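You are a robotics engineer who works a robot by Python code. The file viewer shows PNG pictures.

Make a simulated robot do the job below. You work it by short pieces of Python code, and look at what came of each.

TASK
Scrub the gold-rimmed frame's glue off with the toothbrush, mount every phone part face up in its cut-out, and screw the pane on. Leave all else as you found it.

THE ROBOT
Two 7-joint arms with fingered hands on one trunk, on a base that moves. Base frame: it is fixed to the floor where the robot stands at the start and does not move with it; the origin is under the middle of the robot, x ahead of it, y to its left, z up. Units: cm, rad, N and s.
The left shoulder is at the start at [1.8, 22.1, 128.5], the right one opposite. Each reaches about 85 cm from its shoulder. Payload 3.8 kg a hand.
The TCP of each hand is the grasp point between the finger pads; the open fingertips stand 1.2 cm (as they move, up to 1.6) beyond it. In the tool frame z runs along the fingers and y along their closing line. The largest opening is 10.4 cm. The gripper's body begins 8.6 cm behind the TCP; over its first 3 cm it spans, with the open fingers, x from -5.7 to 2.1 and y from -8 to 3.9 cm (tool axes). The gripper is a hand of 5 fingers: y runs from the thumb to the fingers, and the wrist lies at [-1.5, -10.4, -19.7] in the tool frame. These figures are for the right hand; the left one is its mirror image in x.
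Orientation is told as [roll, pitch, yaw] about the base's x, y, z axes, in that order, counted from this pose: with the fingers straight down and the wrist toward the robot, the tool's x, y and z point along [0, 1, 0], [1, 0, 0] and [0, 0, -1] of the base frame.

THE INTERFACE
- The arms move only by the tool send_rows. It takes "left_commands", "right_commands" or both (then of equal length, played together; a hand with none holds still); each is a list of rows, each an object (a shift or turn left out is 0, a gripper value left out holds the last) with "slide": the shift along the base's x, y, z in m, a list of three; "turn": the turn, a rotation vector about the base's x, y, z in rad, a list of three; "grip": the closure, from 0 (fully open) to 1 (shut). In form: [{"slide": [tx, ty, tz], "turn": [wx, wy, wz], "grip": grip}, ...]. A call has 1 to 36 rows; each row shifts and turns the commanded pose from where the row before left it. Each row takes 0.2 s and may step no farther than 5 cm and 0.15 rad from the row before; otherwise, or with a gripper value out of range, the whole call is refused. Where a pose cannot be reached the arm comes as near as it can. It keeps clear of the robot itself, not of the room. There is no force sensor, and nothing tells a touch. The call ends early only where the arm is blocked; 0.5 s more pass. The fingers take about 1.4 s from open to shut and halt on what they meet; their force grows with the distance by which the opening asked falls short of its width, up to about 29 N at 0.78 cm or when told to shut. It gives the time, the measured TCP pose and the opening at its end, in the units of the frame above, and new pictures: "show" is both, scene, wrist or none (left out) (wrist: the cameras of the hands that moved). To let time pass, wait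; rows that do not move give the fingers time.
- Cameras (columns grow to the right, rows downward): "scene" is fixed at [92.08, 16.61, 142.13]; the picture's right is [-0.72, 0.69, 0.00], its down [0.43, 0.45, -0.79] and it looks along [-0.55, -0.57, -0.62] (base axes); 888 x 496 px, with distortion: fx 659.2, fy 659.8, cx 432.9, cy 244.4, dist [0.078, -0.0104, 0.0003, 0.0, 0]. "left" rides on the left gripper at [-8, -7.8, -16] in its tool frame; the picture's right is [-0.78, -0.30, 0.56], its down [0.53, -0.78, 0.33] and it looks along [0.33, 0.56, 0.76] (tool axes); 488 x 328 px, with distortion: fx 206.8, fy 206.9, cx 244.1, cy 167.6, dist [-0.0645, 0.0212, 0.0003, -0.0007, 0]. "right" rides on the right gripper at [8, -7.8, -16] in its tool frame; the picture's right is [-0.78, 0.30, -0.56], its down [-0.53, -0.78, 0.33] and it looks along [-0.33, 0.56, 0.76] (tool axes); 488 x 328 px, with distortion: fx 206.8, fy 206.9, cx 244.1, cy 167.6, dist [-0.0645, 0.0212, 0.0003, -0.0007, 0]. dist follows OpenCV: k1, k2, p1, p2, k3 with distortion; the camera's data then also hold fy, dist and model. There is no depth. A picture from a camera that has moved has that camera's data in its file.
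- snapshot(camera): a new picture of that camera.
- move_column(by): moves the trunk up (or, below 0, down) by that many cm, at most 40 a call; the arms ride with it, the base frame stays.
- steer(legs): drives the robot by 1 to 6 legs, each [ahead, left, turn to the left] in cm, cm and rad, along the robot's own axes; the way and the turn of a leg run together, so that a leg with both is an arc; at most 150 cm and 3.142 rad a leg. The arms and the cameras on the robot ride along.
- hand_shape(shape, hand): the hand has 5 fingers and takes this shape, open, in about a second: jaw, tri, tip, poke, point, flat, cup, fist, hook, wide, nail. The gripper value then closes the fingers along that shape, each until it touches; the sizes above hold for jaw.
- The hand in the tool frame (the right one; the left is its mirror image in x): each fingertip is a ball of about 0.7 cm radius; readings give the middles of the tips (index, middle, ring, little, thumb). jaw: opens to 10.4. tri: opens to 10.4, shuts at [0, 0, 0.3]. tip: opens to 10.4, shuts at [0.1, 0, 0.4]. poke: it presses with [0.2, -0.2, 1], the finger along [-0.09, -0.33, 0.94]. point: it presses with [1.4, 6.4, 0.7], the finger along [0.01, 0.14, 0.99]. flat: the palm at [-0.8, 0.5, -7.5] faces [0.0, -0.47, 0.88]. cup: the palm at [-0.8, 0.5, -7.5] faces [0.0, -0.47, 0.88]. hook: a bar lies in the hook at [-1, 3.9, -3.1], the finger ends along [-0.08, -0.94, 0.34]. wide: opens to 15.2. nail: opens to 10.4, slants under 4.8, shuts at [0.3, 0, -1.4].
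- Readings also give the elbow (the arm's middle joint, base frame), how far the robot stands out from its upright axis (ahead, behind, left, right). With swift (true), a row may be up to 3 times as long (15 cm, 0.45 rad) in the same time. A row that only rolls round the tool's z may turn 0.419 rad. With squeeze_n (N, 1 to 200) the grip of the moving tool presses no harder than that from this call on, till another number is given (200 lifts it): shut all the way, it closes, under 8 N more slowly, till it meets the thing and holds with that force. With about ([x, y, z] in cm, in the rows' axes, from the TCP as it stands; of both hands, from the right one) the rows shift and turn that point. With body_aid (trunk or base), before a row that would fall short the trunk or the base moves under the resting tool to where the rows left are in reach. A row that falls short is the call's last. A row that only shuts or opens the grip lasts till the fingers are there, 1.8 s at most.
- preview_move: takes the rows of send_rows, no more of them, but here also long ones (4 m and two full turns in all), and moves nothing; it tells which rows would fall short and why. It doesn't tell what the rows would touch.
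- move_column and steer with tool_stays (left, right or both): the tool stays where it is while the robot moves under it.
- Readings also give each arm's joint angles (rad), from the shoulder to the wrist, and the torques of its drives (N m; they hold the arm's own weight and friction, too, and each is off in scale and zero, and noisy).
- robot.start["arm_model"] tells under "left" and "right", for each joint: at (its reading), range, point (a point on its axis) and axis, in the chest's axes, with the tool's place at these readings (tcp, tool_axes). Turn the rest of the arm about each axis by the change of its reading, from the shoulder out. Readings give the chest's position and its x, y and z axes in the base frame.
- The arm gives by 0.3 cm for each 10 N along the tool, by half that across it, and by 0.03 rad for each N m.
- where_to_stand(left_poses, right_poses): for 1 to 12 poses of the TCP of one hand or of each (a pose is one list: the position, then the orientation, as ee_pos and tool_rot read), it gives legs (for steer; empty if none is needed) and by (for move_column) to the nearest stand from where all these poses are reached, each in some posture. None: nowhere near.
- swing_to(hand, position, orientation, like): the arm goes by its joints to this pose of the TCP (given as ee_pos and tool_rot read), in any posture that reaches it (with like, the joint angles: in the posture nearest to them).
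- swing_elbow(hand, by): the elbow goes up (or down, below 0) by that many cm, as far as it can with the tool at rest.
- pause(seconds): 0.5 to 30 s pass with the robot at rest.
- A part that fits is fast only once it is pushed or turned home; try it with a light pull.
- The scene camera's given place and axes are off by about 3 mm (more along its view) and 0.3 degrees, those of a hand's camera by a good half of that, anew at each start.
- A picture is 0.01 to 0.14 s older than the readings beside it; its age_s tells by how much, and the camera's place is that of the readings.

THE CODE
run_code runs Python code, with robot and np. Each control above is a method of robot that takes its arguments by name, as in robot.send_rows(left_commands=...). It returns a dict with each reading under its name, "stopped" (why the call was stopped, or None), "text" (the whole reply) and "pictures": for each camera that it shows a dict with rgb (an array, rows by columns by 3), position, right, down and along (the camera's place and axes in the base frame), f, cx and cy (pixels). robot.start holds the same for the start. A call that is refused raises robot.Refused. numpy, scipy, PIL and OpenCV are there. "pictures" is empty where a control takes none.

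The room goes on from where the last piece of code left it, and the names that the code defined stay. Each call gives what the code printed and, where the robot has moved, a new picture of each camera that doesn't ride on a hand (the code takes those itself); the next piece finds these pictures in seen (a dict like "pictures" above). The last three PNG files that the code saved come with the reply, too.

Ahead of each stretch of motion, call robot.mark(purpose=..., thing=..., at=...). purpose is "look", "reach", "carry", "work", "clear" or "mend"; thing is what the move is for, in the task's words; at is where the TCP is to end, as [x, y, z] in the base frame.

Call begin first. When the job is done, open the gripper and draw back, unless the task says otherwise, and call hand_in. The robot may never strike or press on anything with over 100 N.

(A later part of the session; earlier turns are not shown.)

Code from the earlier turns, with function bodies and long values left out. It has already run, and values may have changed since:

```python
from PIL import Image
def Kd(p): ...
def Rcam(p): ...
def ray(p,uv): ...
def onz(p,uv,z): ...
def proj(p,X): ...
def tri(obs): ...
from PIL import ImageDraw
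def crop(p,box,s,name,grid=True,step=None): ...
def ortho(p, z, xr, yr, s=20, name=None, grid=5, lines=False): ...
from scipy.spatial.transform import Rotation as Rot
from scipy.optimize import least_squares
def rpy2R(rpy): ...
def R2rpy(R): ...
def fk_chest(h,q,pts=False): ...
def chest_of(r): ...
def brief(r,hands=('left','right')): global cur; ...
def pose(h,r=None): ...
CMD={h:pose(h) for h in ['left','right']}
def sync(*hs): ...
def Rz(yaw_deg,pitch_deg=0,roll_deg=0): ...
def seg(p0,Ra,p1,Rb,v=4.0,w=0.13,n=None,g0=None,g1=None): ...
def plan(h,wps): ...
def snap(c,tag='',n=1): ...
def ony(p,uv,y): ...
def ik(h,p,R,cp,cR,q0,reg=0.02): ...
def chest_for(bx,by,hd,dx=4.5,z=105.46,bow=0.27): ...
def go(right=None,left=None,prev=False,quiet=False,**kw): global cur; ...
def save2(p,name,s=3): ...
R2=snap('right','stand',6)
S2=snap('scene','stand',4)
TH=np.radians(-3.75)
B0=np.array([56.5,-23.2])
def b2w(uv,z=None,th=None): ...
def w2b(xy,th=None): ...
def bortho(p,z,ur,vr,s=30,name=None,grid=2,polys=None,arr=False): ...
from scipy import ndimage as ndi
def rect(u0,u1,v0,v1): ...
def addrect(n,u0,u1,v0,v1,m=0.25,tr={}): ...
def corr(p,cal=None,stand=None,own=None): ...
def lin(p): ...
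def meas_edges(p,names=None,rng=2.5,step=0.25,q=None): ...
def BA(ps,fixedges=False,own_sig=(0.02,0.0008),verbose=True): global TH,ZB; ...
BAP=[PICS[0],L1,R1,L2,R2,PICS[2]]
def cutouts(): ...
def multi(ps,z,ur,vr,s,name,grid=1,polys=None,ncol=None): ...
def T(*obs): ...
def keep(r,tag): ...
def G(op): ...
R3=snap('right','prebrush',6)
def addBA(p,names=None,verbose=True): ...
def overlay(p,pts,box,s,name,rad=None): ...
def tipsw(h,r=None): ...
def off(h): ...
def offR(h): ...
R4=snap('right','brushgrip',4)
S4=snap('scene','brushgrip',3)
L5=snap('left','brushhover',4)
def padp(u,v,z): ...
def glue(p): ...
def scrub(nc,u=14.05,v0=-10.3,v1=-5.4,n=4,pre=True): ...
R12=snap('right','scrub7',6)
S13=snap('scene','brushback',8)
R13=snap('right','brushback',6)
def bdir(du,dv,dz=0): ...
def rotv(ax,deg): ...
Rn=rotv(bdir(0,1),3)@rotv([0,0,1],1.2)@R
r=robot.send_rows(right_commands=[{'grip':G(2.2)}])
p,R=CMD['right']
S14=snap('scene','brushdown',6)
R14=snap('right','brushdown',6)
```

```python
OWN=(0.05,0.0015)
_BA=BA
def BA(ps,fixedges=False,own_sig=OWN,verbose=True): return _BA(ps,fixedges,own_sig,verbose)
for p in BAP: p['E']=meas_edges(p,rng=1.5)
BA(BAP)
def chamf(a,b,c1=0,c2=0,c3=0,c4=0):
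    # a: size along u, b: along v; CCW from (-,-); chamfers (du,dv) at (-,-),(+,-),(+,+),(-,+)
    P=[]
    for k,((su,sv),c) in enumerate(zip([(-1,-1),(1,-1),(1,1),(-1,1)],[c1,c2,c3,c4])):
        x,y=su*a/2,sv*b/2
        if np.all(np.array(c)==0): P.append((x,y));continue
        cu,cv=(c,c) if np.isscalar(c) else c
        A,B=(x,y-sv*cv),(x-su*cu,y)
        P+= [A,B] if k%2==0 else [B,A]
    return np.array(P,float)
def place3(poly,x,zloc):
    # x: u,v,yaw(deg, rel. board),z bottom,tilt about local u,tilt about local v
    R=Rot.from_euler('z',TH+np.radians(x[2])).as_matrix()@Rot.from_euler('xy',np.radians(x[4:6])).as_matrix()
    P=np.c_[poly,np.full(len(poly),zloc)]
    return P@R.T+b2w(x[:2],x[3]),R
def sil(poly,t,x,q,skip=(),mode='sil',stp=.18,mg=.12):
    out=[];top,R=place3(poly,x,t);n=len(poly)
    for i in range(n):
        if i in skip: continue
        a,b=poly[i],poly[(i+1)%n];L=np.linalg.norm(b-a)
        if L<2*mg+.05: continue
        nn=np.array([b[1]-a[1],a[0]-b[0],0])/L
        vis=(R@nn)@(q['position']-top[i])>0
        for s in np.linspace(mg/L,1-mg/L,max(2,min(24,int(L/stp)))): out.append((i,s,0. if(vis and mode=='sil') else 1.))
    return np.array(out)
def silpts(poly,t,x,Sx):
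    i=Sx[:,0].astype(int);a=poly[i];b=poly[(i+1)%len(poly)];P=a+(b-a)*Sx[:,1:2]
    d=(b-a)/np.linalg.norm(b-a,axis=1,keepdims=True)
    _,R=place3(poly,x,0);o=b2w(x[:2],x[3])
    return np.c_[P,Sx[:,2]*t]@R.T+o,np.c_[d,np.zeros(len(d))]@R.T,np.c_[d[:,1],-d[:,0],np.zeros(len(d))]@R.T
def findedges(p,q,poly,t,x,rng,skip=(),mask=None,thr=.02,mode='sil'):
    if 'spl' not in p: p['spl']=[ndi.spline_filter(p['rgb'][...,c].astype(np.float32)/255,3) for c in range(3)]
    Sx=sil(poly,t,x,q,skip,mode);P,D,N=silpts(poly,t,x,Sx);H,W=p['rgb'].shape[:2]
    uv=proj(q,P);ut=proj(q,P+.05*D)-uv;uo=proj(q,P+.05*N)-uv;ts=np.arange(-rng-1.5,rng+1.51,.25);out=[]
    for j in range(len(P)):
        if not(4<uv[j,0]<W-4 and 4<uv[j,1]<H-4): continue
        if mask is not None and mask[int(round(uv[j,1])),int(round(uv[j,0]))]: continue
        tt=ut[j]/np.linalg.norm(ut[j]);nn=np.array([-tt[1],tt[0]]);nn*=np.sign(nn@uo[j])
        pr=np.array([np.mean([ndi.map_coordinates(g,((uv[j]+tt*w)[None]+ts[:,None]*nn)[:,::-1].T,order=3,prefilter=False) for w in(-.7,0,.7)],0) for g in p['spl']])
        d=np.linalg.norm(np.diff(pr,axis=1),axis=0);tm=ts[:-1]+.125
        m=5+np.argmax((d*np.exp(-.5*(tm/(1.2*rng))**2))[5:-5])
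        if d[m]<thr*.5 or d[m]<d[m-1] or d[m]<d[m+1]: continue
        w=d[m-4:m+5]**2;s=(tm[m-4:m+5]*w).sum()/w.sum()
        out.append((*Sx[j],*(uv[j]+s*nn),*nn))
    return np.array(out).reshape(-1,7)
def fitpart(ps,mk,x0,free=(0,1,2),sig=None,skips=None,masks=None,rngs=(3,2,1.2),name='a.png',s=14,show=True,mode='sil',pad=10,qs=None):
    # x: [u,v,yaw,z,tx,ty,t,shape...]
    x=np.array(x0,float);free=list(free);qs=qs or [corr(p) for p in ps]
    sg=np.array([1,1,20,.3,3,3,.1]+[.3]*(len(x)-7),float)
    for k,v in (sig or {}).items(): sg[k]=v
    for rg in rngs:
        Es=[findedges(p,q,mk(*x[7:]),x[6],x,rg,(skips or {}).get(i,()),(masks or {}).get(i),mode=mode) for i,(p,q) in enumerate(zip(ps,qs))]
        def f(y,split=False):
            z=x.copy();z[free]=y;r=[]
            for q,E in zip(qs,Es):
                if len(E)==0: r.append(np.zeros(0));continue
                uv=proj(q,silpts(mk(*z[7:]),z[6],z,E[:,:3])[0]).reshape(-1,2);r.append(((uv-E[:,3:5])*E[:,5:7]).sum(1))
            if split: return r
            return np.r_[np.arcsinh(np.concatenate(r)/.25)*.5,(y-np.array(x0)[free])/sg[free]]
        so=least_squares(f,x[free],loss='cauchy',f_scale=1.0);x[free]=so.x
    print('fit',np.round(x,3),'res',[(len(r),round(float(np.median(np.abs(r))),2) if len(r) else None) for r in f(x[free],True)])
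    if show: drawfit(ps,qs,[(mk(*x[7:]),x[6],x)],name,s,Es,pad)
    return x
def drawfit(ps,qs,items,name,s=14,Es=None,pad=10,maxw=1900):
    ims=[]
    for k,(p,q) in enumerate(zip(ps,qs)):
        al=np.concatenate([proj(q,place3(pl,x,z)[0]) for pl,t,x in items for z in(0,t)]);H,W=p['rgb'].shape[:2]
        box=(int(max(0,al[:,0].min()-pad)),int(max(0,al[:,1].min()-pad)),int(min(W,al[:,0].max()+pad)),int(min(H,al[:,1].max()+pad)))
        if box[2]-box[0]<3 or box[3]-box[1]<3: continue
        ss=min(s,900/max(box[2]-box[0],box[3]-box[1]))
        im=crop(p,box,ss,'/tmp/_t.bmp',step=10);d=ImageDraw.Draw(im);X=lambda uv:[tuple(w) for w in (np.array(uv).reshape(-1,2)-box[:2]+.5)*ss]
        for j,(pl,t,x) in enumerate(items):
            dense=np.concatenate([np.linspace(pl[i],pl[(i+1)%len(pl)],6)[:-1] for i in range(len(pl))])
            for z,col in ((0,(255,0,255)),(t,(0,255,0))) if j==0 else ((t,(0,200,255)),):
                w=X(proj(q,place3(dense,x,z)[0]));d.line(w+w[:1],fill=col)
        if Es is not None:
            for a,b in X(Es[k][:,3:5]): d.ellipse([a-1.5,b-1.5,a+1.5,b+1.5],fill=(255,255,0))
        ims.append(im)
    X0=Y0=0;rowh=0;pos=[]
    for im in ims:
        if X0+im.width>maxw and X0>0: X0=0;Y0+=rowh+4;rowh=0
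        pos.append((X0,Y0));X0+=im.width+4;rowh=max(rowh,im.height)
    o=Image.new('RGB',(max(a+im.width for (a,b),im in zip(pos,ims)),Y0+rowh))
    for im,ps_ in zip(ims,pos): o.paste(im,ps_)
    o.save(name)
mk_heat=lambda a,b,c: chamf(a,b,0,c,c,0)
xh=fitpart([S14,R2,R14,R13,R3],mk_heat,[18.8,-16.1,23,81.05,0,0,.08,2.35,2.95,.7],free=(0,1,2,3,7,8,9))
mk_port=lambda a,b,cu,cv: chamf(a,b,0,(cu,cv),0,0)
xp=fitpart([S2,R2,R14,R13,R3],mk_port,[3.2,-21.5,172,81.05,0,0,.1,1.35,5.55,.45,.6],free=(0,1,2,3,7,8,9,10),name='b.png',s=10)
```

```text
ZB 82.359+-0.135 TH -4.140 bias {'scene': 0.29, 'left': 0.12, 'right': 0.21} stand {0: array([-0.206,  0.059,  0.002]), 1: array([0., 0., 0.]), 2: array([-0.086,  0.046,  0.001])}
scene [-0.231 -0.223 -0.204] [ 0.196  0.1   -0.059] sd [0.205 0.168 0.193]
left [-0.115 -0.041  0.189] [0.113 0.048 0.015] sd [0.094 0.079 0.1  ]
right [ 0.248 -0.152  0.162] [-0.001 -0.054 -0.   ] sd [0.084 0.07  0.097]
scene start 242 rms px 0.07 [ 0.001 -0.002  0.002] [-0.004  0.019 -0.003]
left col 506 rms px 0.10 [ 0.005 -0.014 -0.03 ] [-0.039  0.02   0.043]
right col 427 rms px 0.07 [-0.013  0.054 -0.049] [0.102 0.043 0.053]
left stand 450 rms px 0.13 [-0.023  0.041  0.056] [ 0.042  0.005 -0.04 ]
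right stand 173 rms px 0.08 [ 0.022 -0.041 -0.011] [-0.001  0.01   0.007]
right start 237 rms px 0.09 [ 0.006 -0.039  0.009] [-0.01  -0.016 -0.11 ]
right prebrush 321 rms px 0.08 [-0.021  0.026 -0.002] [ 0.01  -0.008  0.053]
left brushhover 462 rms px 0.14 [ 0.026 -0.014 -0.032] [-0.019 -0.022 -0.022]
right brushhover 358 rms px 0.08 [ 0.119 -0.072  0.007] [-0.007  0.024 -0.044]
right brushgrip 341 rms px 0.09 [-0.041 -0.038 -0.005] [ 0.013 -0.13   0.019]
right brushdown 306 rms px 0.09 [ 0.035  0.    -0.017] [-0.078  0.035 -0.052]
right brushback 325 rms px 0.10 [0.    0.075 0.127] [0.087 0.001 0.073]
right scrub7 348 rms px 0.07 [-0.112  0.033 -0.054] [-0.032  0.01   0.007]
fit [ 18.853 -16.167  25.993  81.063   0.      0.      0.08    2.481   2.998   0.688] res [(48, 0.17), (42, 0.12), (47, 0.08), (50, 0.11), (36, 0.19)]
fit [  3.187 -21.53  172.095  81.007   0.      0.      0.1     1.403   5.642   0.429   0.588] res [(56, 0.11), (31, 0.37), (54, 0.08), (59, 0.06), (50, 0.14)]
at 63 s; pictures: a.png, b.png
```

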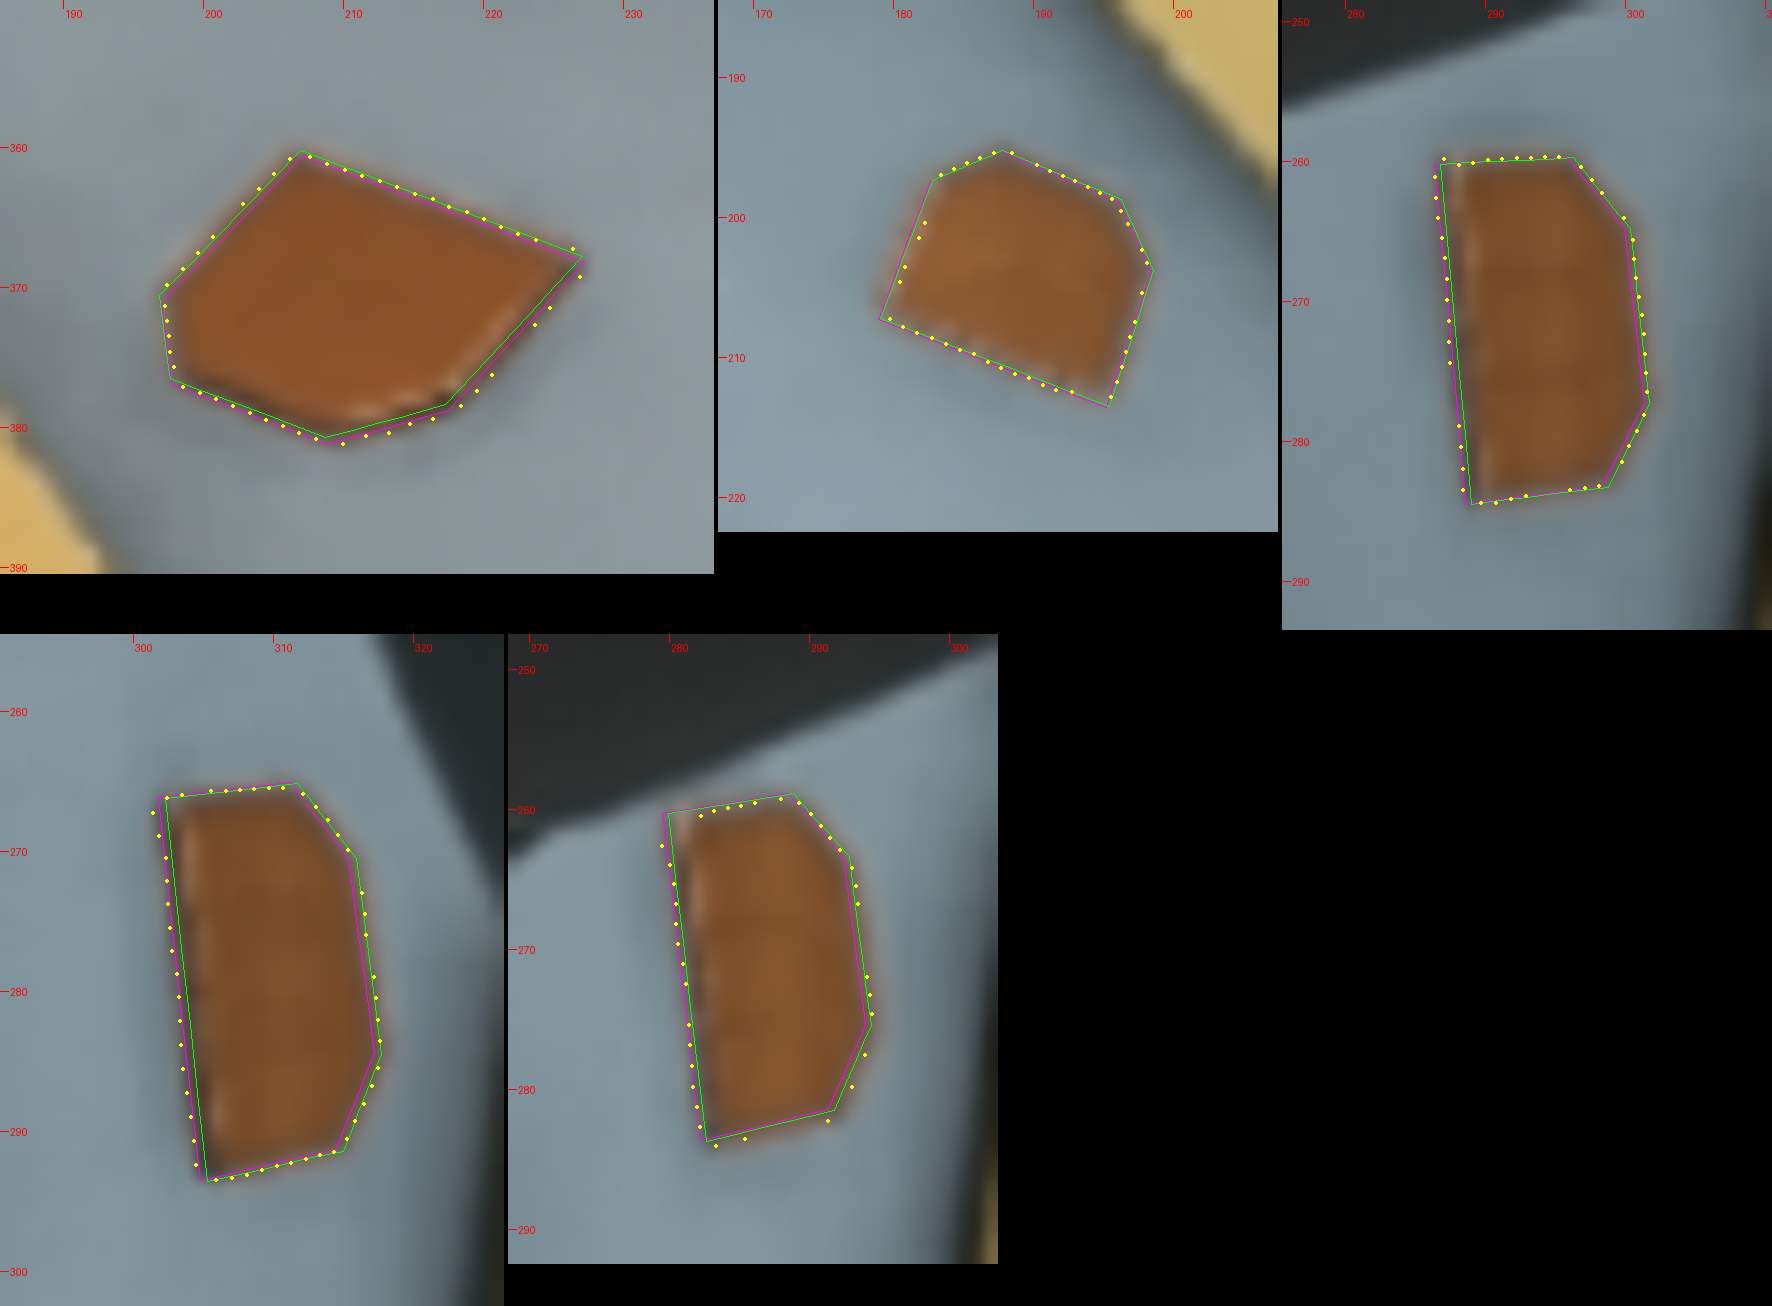

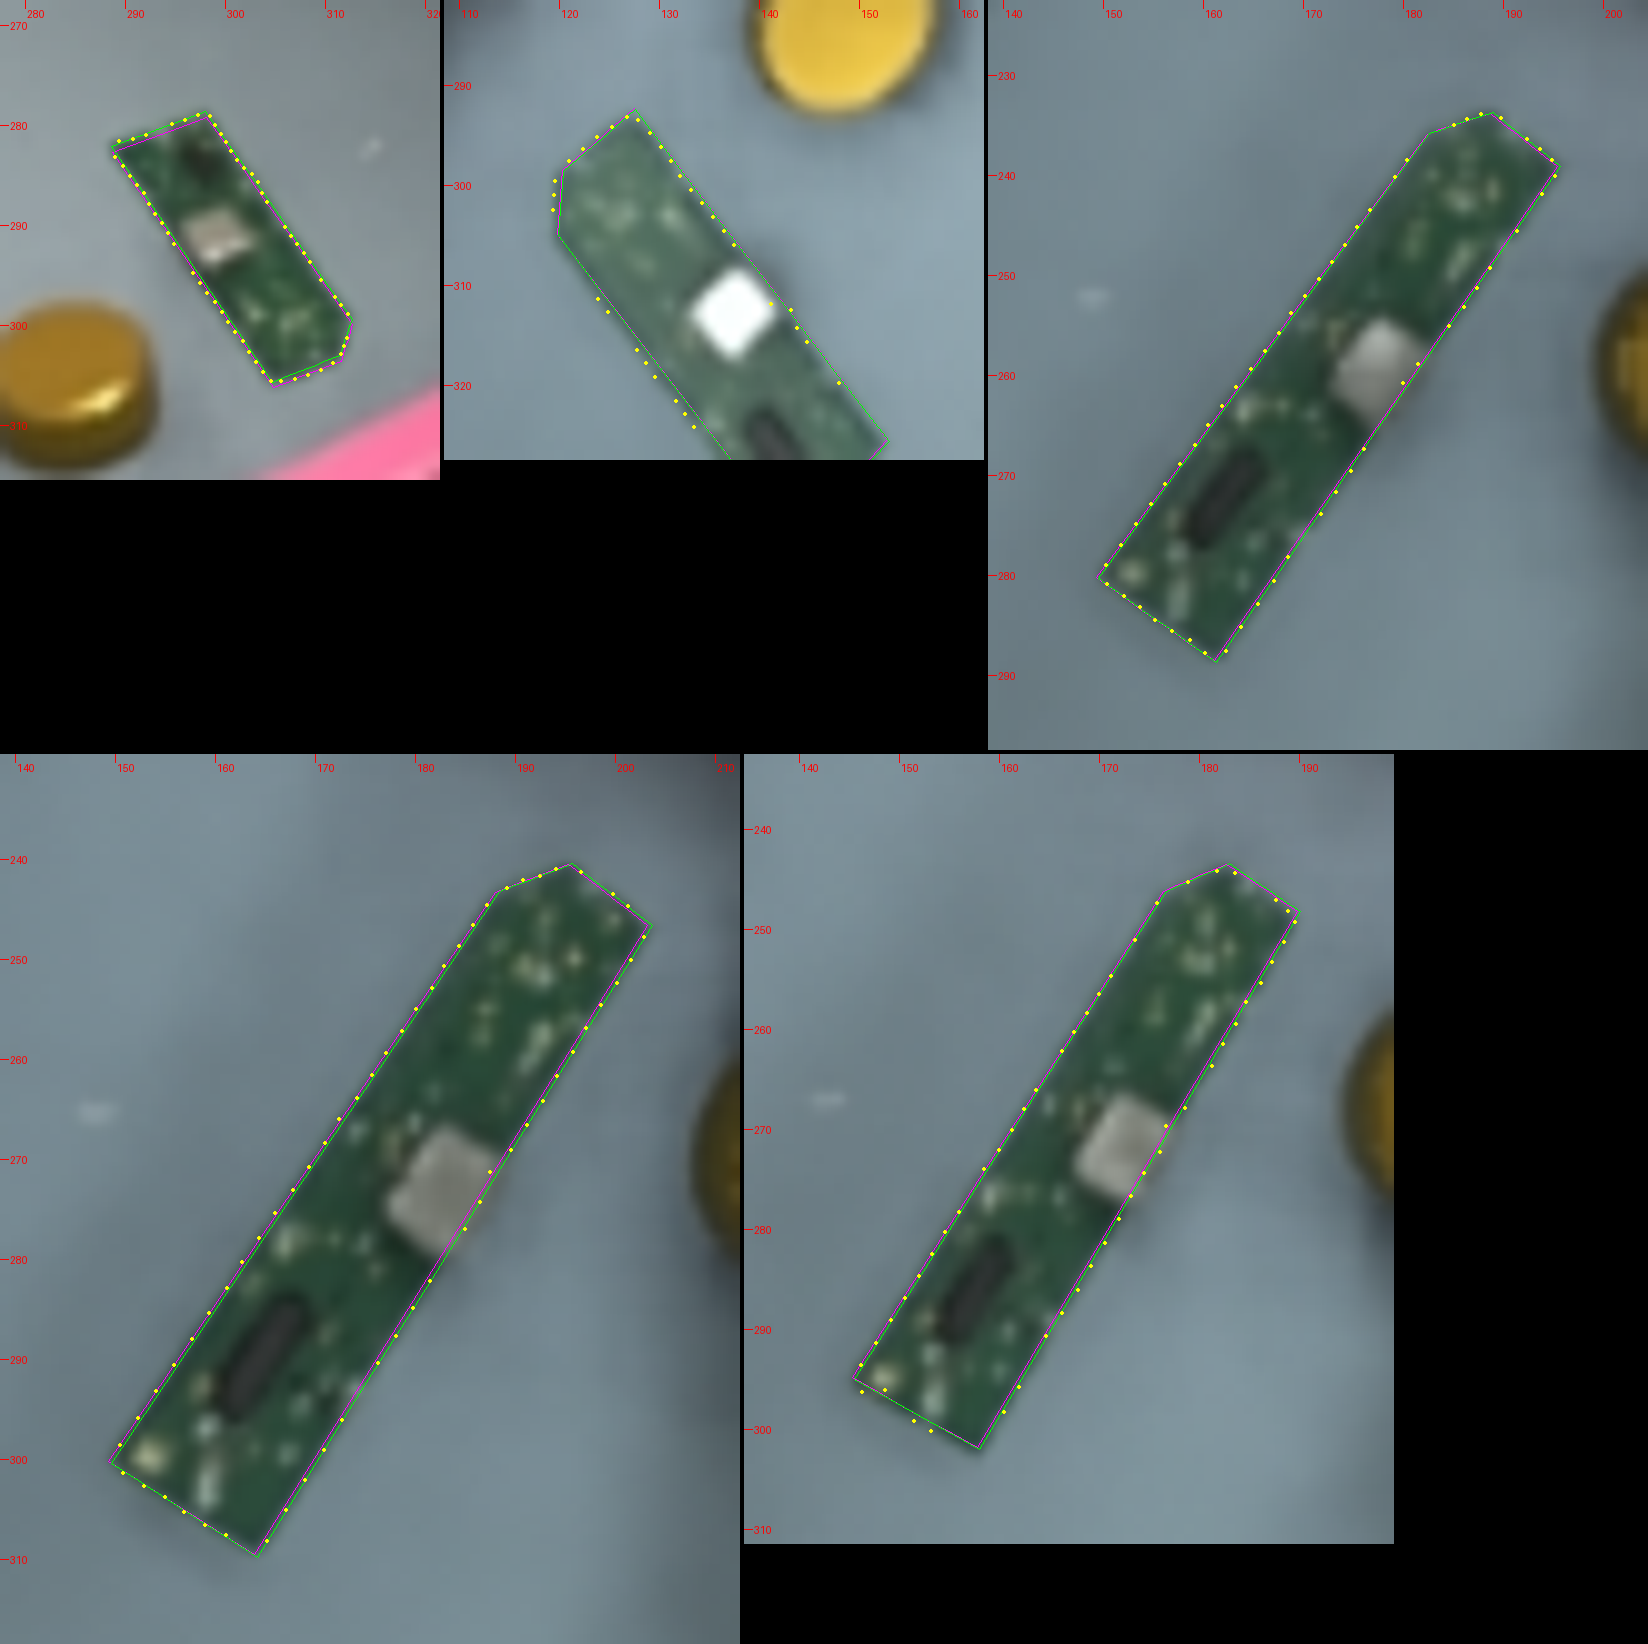

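```python
YAW=np.degrees(TH);ZM=81.02
hp=b2w(xh[:2],ZM)
robot.mark(purpose='reach',thing='heat spreader',at=list(map(float,hp)))
r=robot.hand_shape(shape='nail',hand='right');cur=r
print(r['right_opening'],r['right_fingertips'])
go(right=[dict(p=hp+[0,0,4.0],R=Rz(YAW+xh[2]),g0=0,g=G(3.5))],left=[dict(p=[66,20,96],R=Rz(-60))],prev=True)
```

```text
9.6 [[0.01, 5.65, 0.36], [-0.88, -0.52, -4.28], [-2.51, -0.75, -5.28], [-3.57, -0.87, -5.85], [-0.01, -5.83, 0.13]]
preview 11 every row is in reach
left fingertips at the last pose, as now bent (base frame): [[68.4, 14.7, 95.7], [69.9, 15.4, 95.6], [71.5, 16.2, 96.0], [72.6, 17.2, 98.0], [63.1, 25.1, 95.9]]
right fingertips at the last pose, as now bent (base frame): [[79.5, -38.7, 84.7], [74.2, -41.8, 89.3], [74.5, -43.4, 90.2], [74.8, -44.5, 91.0], [68.8, -43.0, 84.8]]
at 64 s; pictures: scene
```

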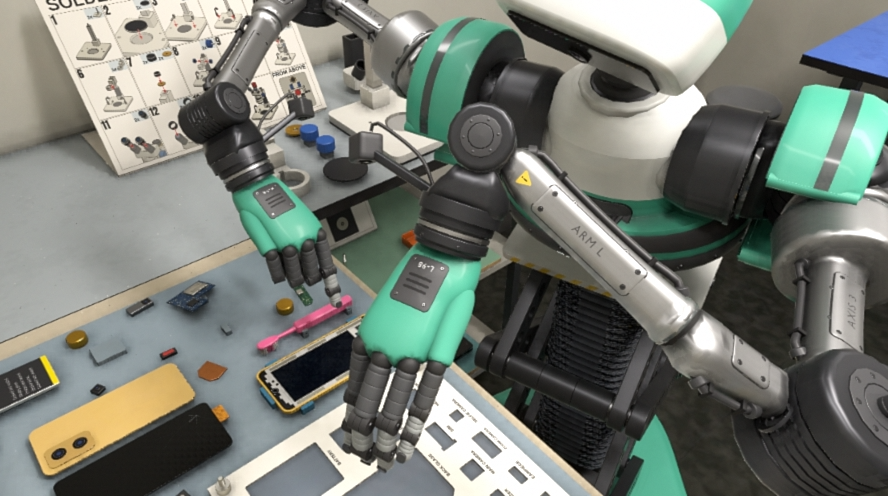

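```python
go(right=[dict(p=hp+[0,0,4.5],R=Rz(YAW+xh[2]),g0=0,g=G(3.5),n=11)],left=[dict(p=[66,20,96],R=Rz(-60),n=11)])
print(cur['right_fingertips'])
R15=snap('right','preheat',6);L15=snap('left','park',6);S15=snap('scene','preheat',4)
overlay(R15,tipsw('right'),(170,130,330,290),7,'a.png',.7)
crop(L15,(0,0,488,328),3.4,'b.png')
overlay(S15,tipsw('right'),(130,260,280,400),8,'c.png',.7)
```

```text
right t 68.5 pos [ 74.27 -40.66  85.55] err [0.13 0.03 0.03] rpy [-0.2  0.  21.6] open 3.35 elbow [41.22, -65.31, 116.88] q [0.429, 2.042, -0.318, 2.262, 1.443, -0.614, 0.668] chest [24.57, -19.47, 105.35]
left t 68.5 pos [66.08 20.07 95.95] err [ 0.08  0.07 -0.05] rpy [  0.1   0.  -60.3] open 10.35 elbow [32.98, 30.18, 100.37] q [1.485, 1.014, -0.733, 1.517, 1.838, -1.653, -0.787] chest [24.57, -19.47, 105.35]
[[0.32, 1.99, -1.61], [-0.93, -0.37, -4.98], [-2.55, -0.65, -5.74], [-3.66, -0.8, -6.37], [0.15, -2.08, -1.54]]
at 69 s; pictures: scene, a.png, b.png, c.png
```

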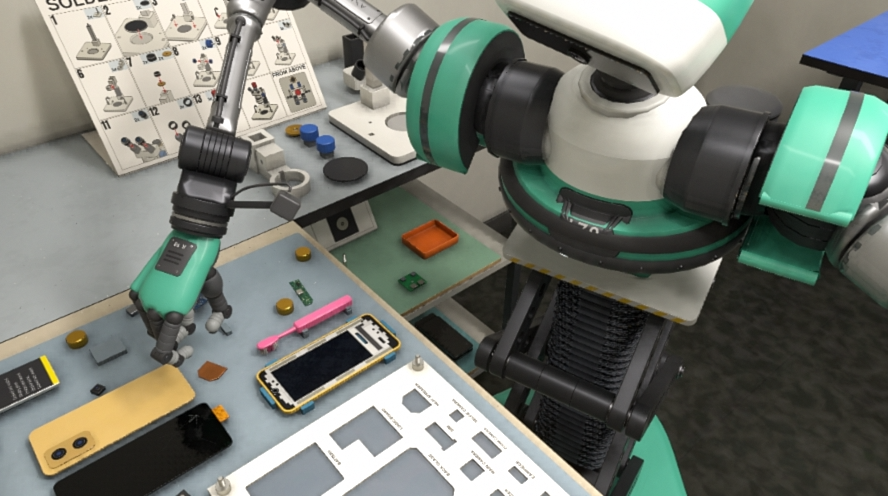

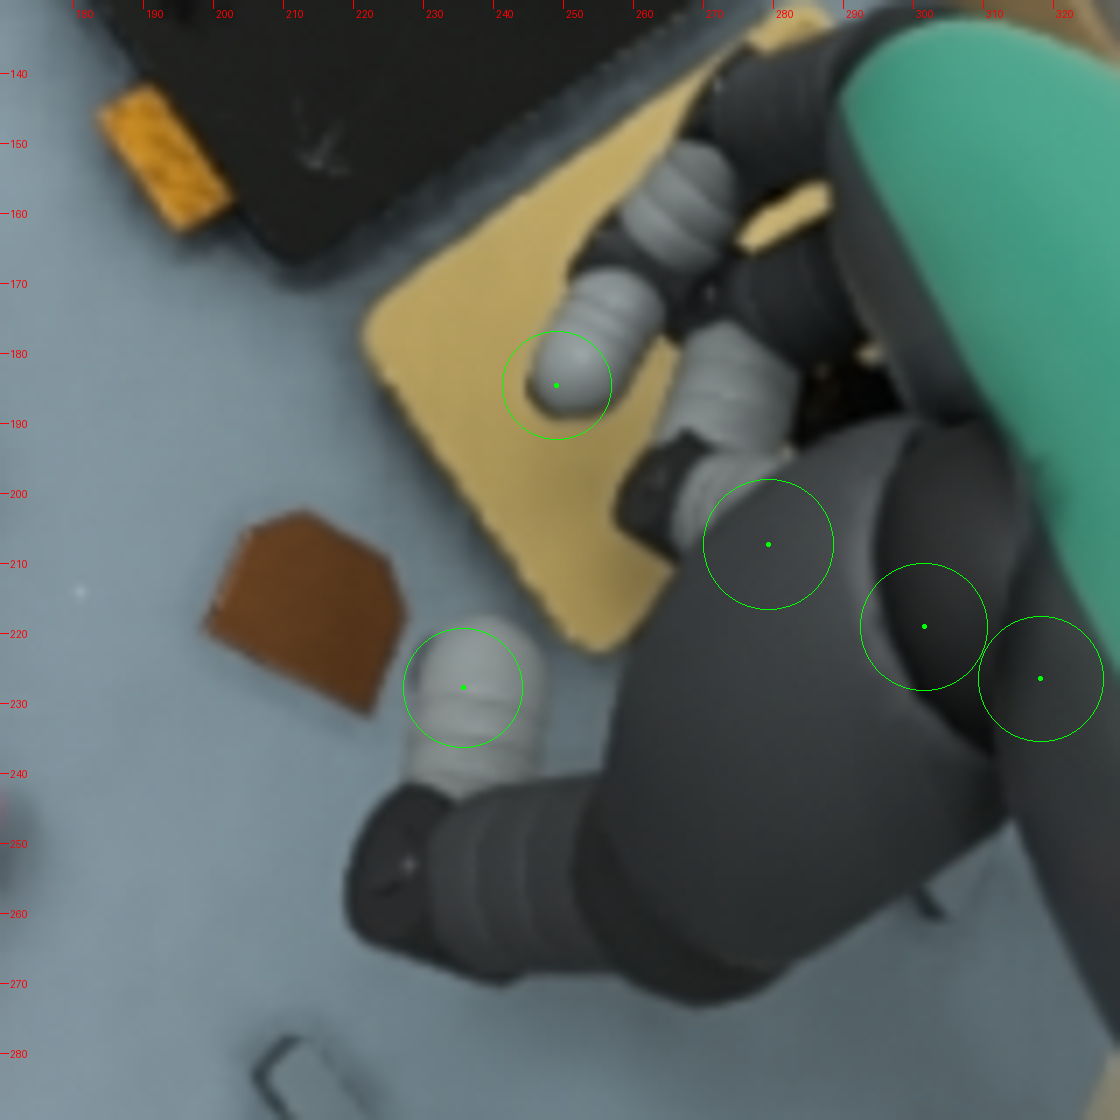

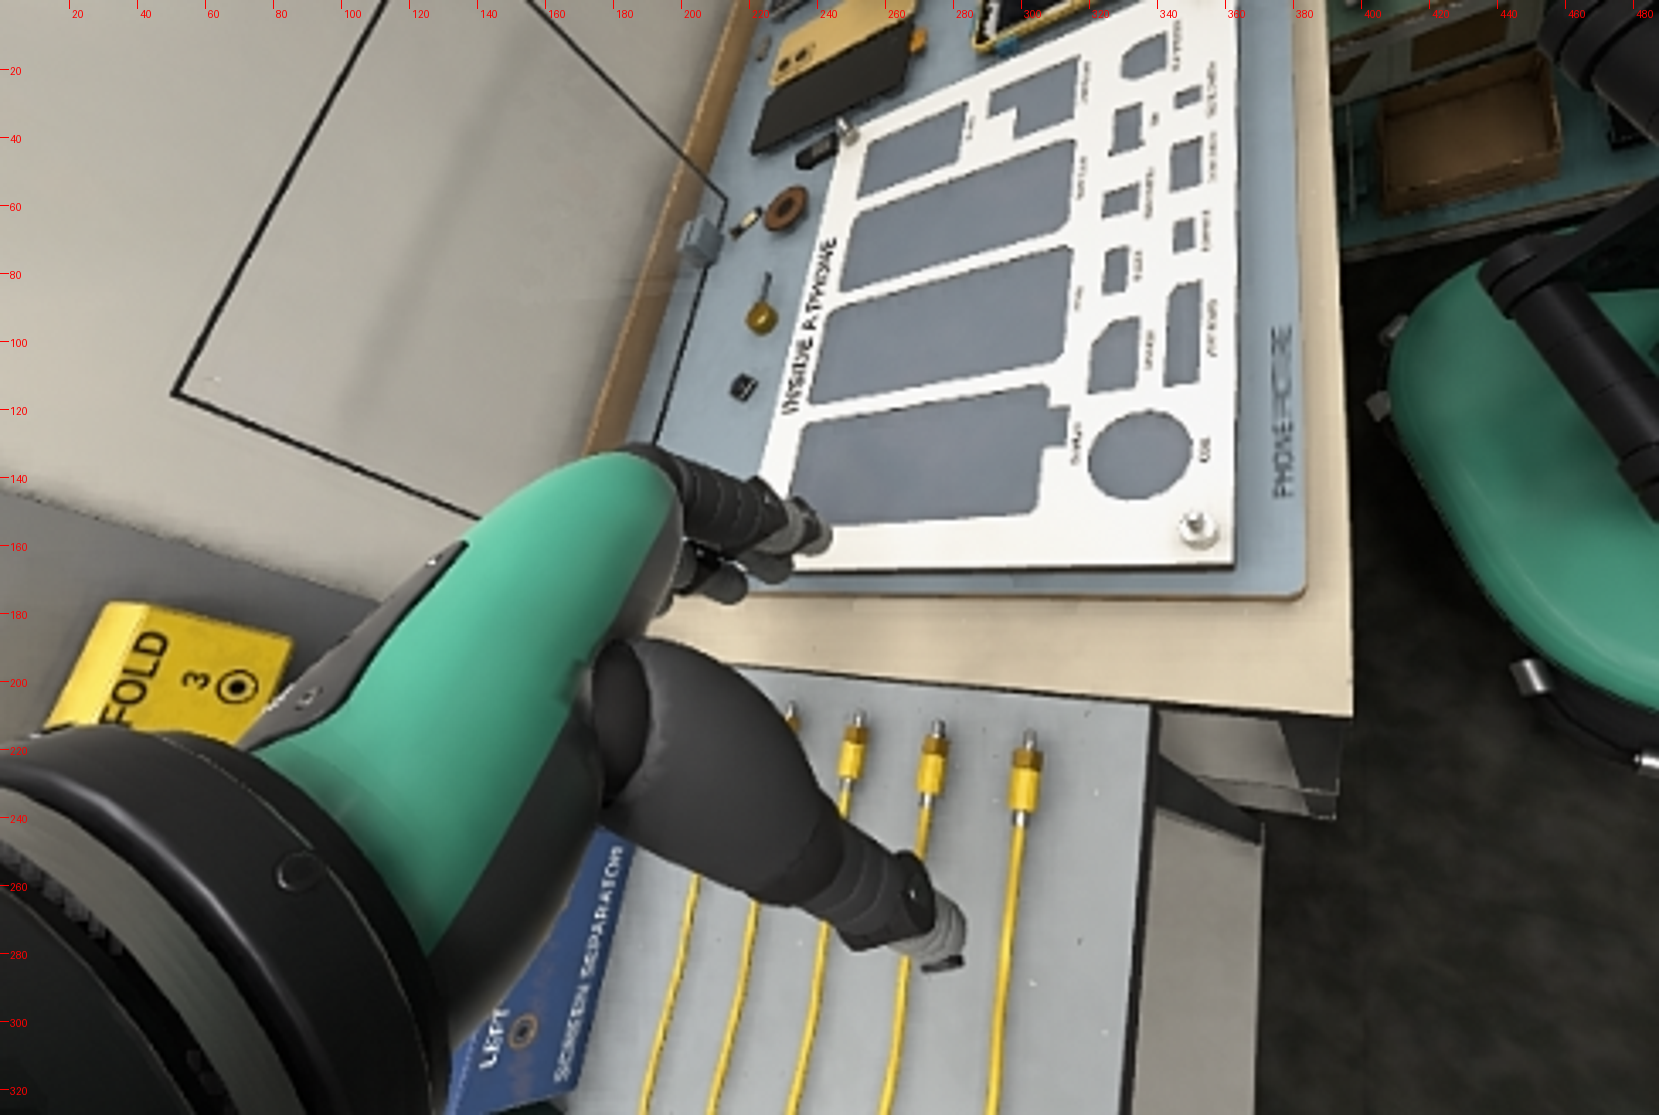

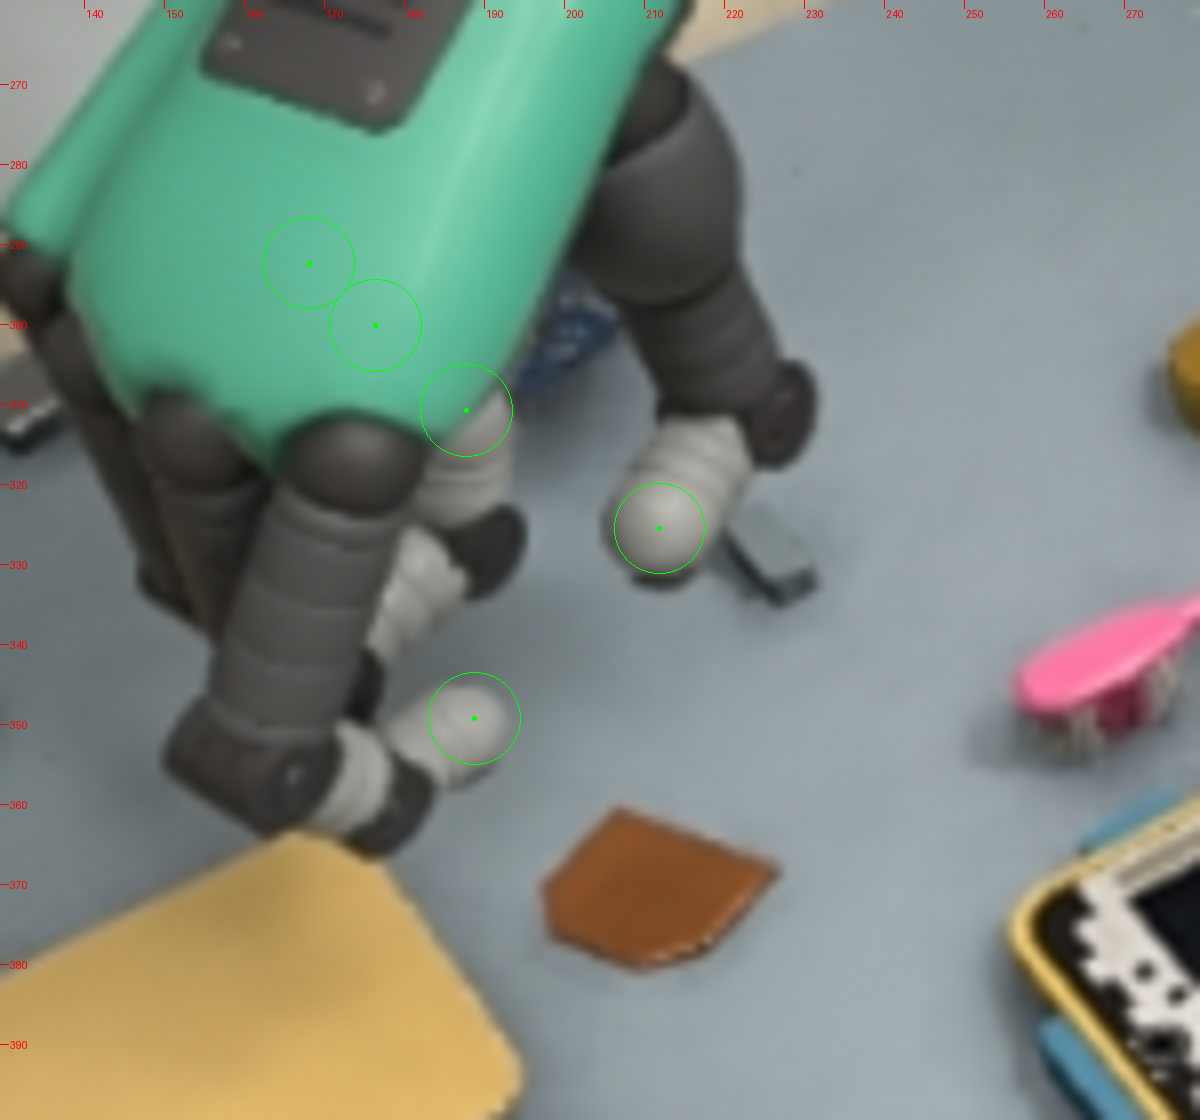

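```python
addBA(L15,verbose=False);addBA(R15)
def Tt(h,*obs):
    X,e=tri([(corr(p),uv) for p,uv in obs]);p=[o[0] for o in obs if o[0]['cam']==h][0]
    P,R=tcp_corr(p);return R.T@(X-P),e
def tcp_corr(p):
    P,R=p['tcp'];own=p.get('own',np.zeros(6))
    return P+own[:3],Rot.from_rotvec(own[3:]).as_matrix()@R
print('index tip',Tt('right',(R15,(250.3,184)),(S15,(187.7,350))))
print('index DIP',Tt('right',(R15,(258,168)),(S15,(177.5,360))))
print('index PIP screw',Tt('right',(R15,(272,142)),(S15,(166.4,356.3))))
print('thumb tip',Tt('right',(R15,(238,226)),(S15,(211.5,325.3))))
print('thumb IP screw',Tt('right',(R15,(228,253)),(S15,(226.8,311))))
crop(R15,(205,130,300,280),10,'a.png');crop(S15,(140,290,240,375),12,'b.png')
```

```text
ZB 82.350+-0.122 TH -3.970 bias {'scene': 0.29, 'left': 0.12, 'right': 0.21} stand {0: array([-0.095, -0.125,  0.003]), 1: array([0., 0., 0.]), 2: array([ 0.016, -0.064,  0.002])}
scene [-0.213 -0.282 -0.107] [ 0.203  0.015 -0.16 ] sd [0.185 0.162 0.122]
left [-0.057  0.048  0.098] [ 0.117  0.015 -0.073] sd [0.077 0.06  0.095]
right [ 0.227 -0.018  0.099] [ 0.058 -0.1   -0.107] sd [0.075 0.058 0.093]
scene start 242 rms px 0.07 [ 0.001 -0.002  0.003] [-0.003  0.021  0.009]
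left col 506 rms px 0.10 [-0.025  0.001 -0.059] [-0.021  0.06   0.059]
right col 427 rms px 0.08 [ 0.004  0.054 -0.052] [0.101 0.025 0.017]
left stand 450 rms px 0.13 [-0.047  0.044  0.036] [ 0.032  0.038 -0.032]
right stand 173 rms px 0.08 [ 0.047 -0.045 -0.007] [-0.001 -0.011 -0.034]
right start 237 rms px 0.09 [ 0.02  -0.057  0.012] [-0.016 -0.033 -0.151]
right prebrush 321 rms px 0.08 [-0.013  0.028  0.004] [ 0.011 -0.006  0.069]
left brushhover 462 rms px 0.14 [ 0.083 -0.055 -0.053] [-0.041 -0.021  0.053]
right brushhover 358 rms px 0.08 [ 0.118 -0.064  0.011] [-0.003  0.028 -0.024]
right brushgrip 341 rms px 0.09 [-0.034 -0.037  0.001] [ 0.014 -0.129  0.034]
right brushdown 306 rms px 0.09 [ 0.038  0.003 -0.013] [-0.079  0.038 -0.033]
right brushback 325 rms px 0.10 [0.002 0.076 0.132] [0.088 0.003 0.09 ]
right scrub7 348 rms px 0.07 [-0.122  0.041 -0.05 ] [-0.027  0.014  0.028]
left park 511 rms px 0.11 [0.022 0.017 0.071] [-0.09  -0.052 -0.082]
right preheat 69 rms px 0.09 [-0.095 -0.003 -0.036] [-0.025  0.053  0.049]
index tip (array([ 0.087,  2.095, -1.47 ]), [0.05, 0.05])
index DIP (array([ 0.141,  3.846, -1.729]), [0.08, 0.08])
index PIP screw (array([ 0.799,  5.371, -4.093]), [0.0, 0.0])
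thumb tip (array([-0.012, -2.001, -1.58 ]), [0.01, 0.01])
thumb IP screw (array([ 0.342, -4.337, -2.011]), [0.05, 0.05])
at 69 s; pictures: a.png, b.png
```

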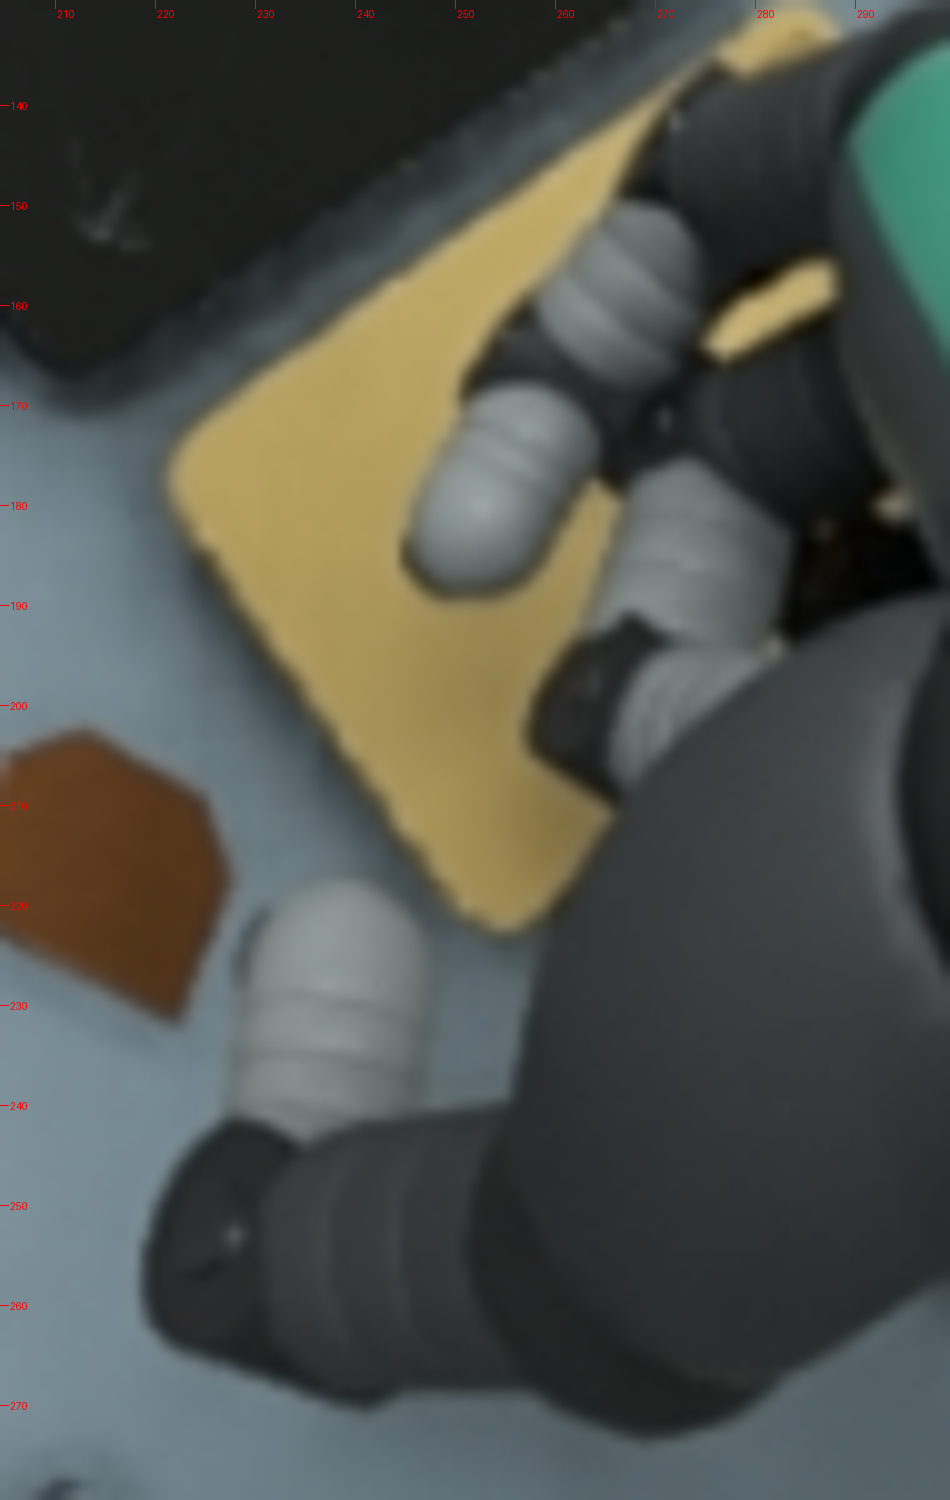

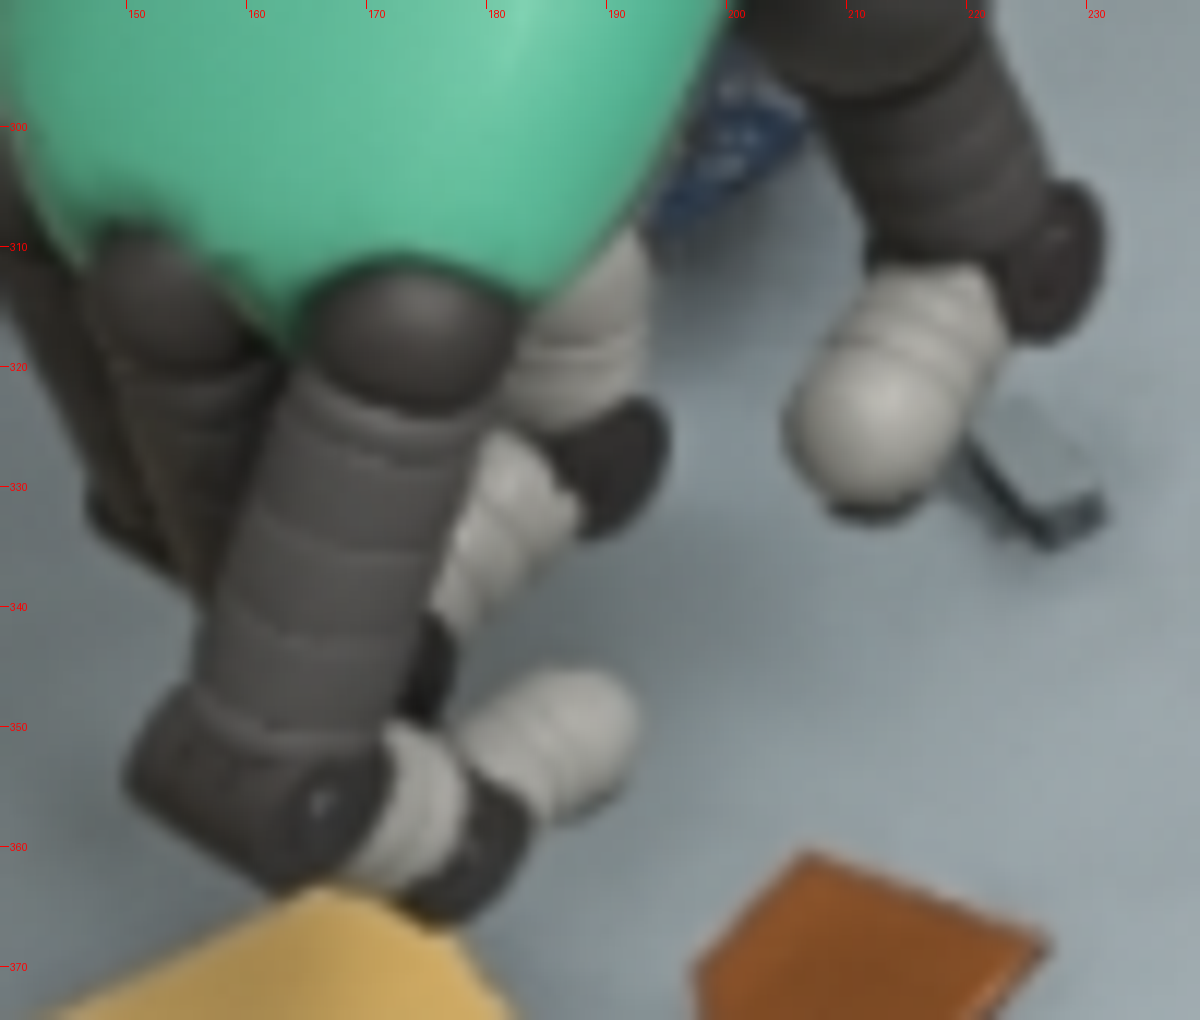

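```python
def rrect(a,b,r,n=3):
    P=[]
    for (su,sv),a0 in zip([(-1,-1),(1,-1),(1,1),(-1,1)],[180,270,0,90]):
        for k in range(n+1):
            an=np.radians(a0+90*k/n);P.append((su*(a/2-r)+r*np.cos(an),sv*(b/2-r)+r*np.sin(an)))
    return np.array(P)
multi([S15,R2,L5,R15],81.8,(18,43),(-24,0),19,'c.png',grid=2)
xg=fitpart([S15,R2,R15,L5],rrect,[29.6,-16,0,81.6,0,0,.15,15.6,7.0,.8],free=(0,1,2,3,7,8),name='a.png',s=6)
xd=fitpart([S15,R2,R15,L5],rrect,[29.6,-7.7,0,81.6,0,0,.2,15.7,7.15,.6],free=(0,1,2,3,7,8),name='b.png',s=6)
```

```text
fit [ 29.5   -16.011   0.014  81.887   0.      0.      0.15   15.577   7.027   0.8  ] res [(55, 0.1), (53, 0.16), (40, 0.18), (24, 0.12)]
fit [29.241 -8.298  0.029 81.752  0.     0.     0.2   15.828  7.184  0.6  ] res [(73, 0.08), (113, 0.11), (107, 0.12), (100, 0.14)]
at 69 s; pictures: c.png, a.png, b.png
```

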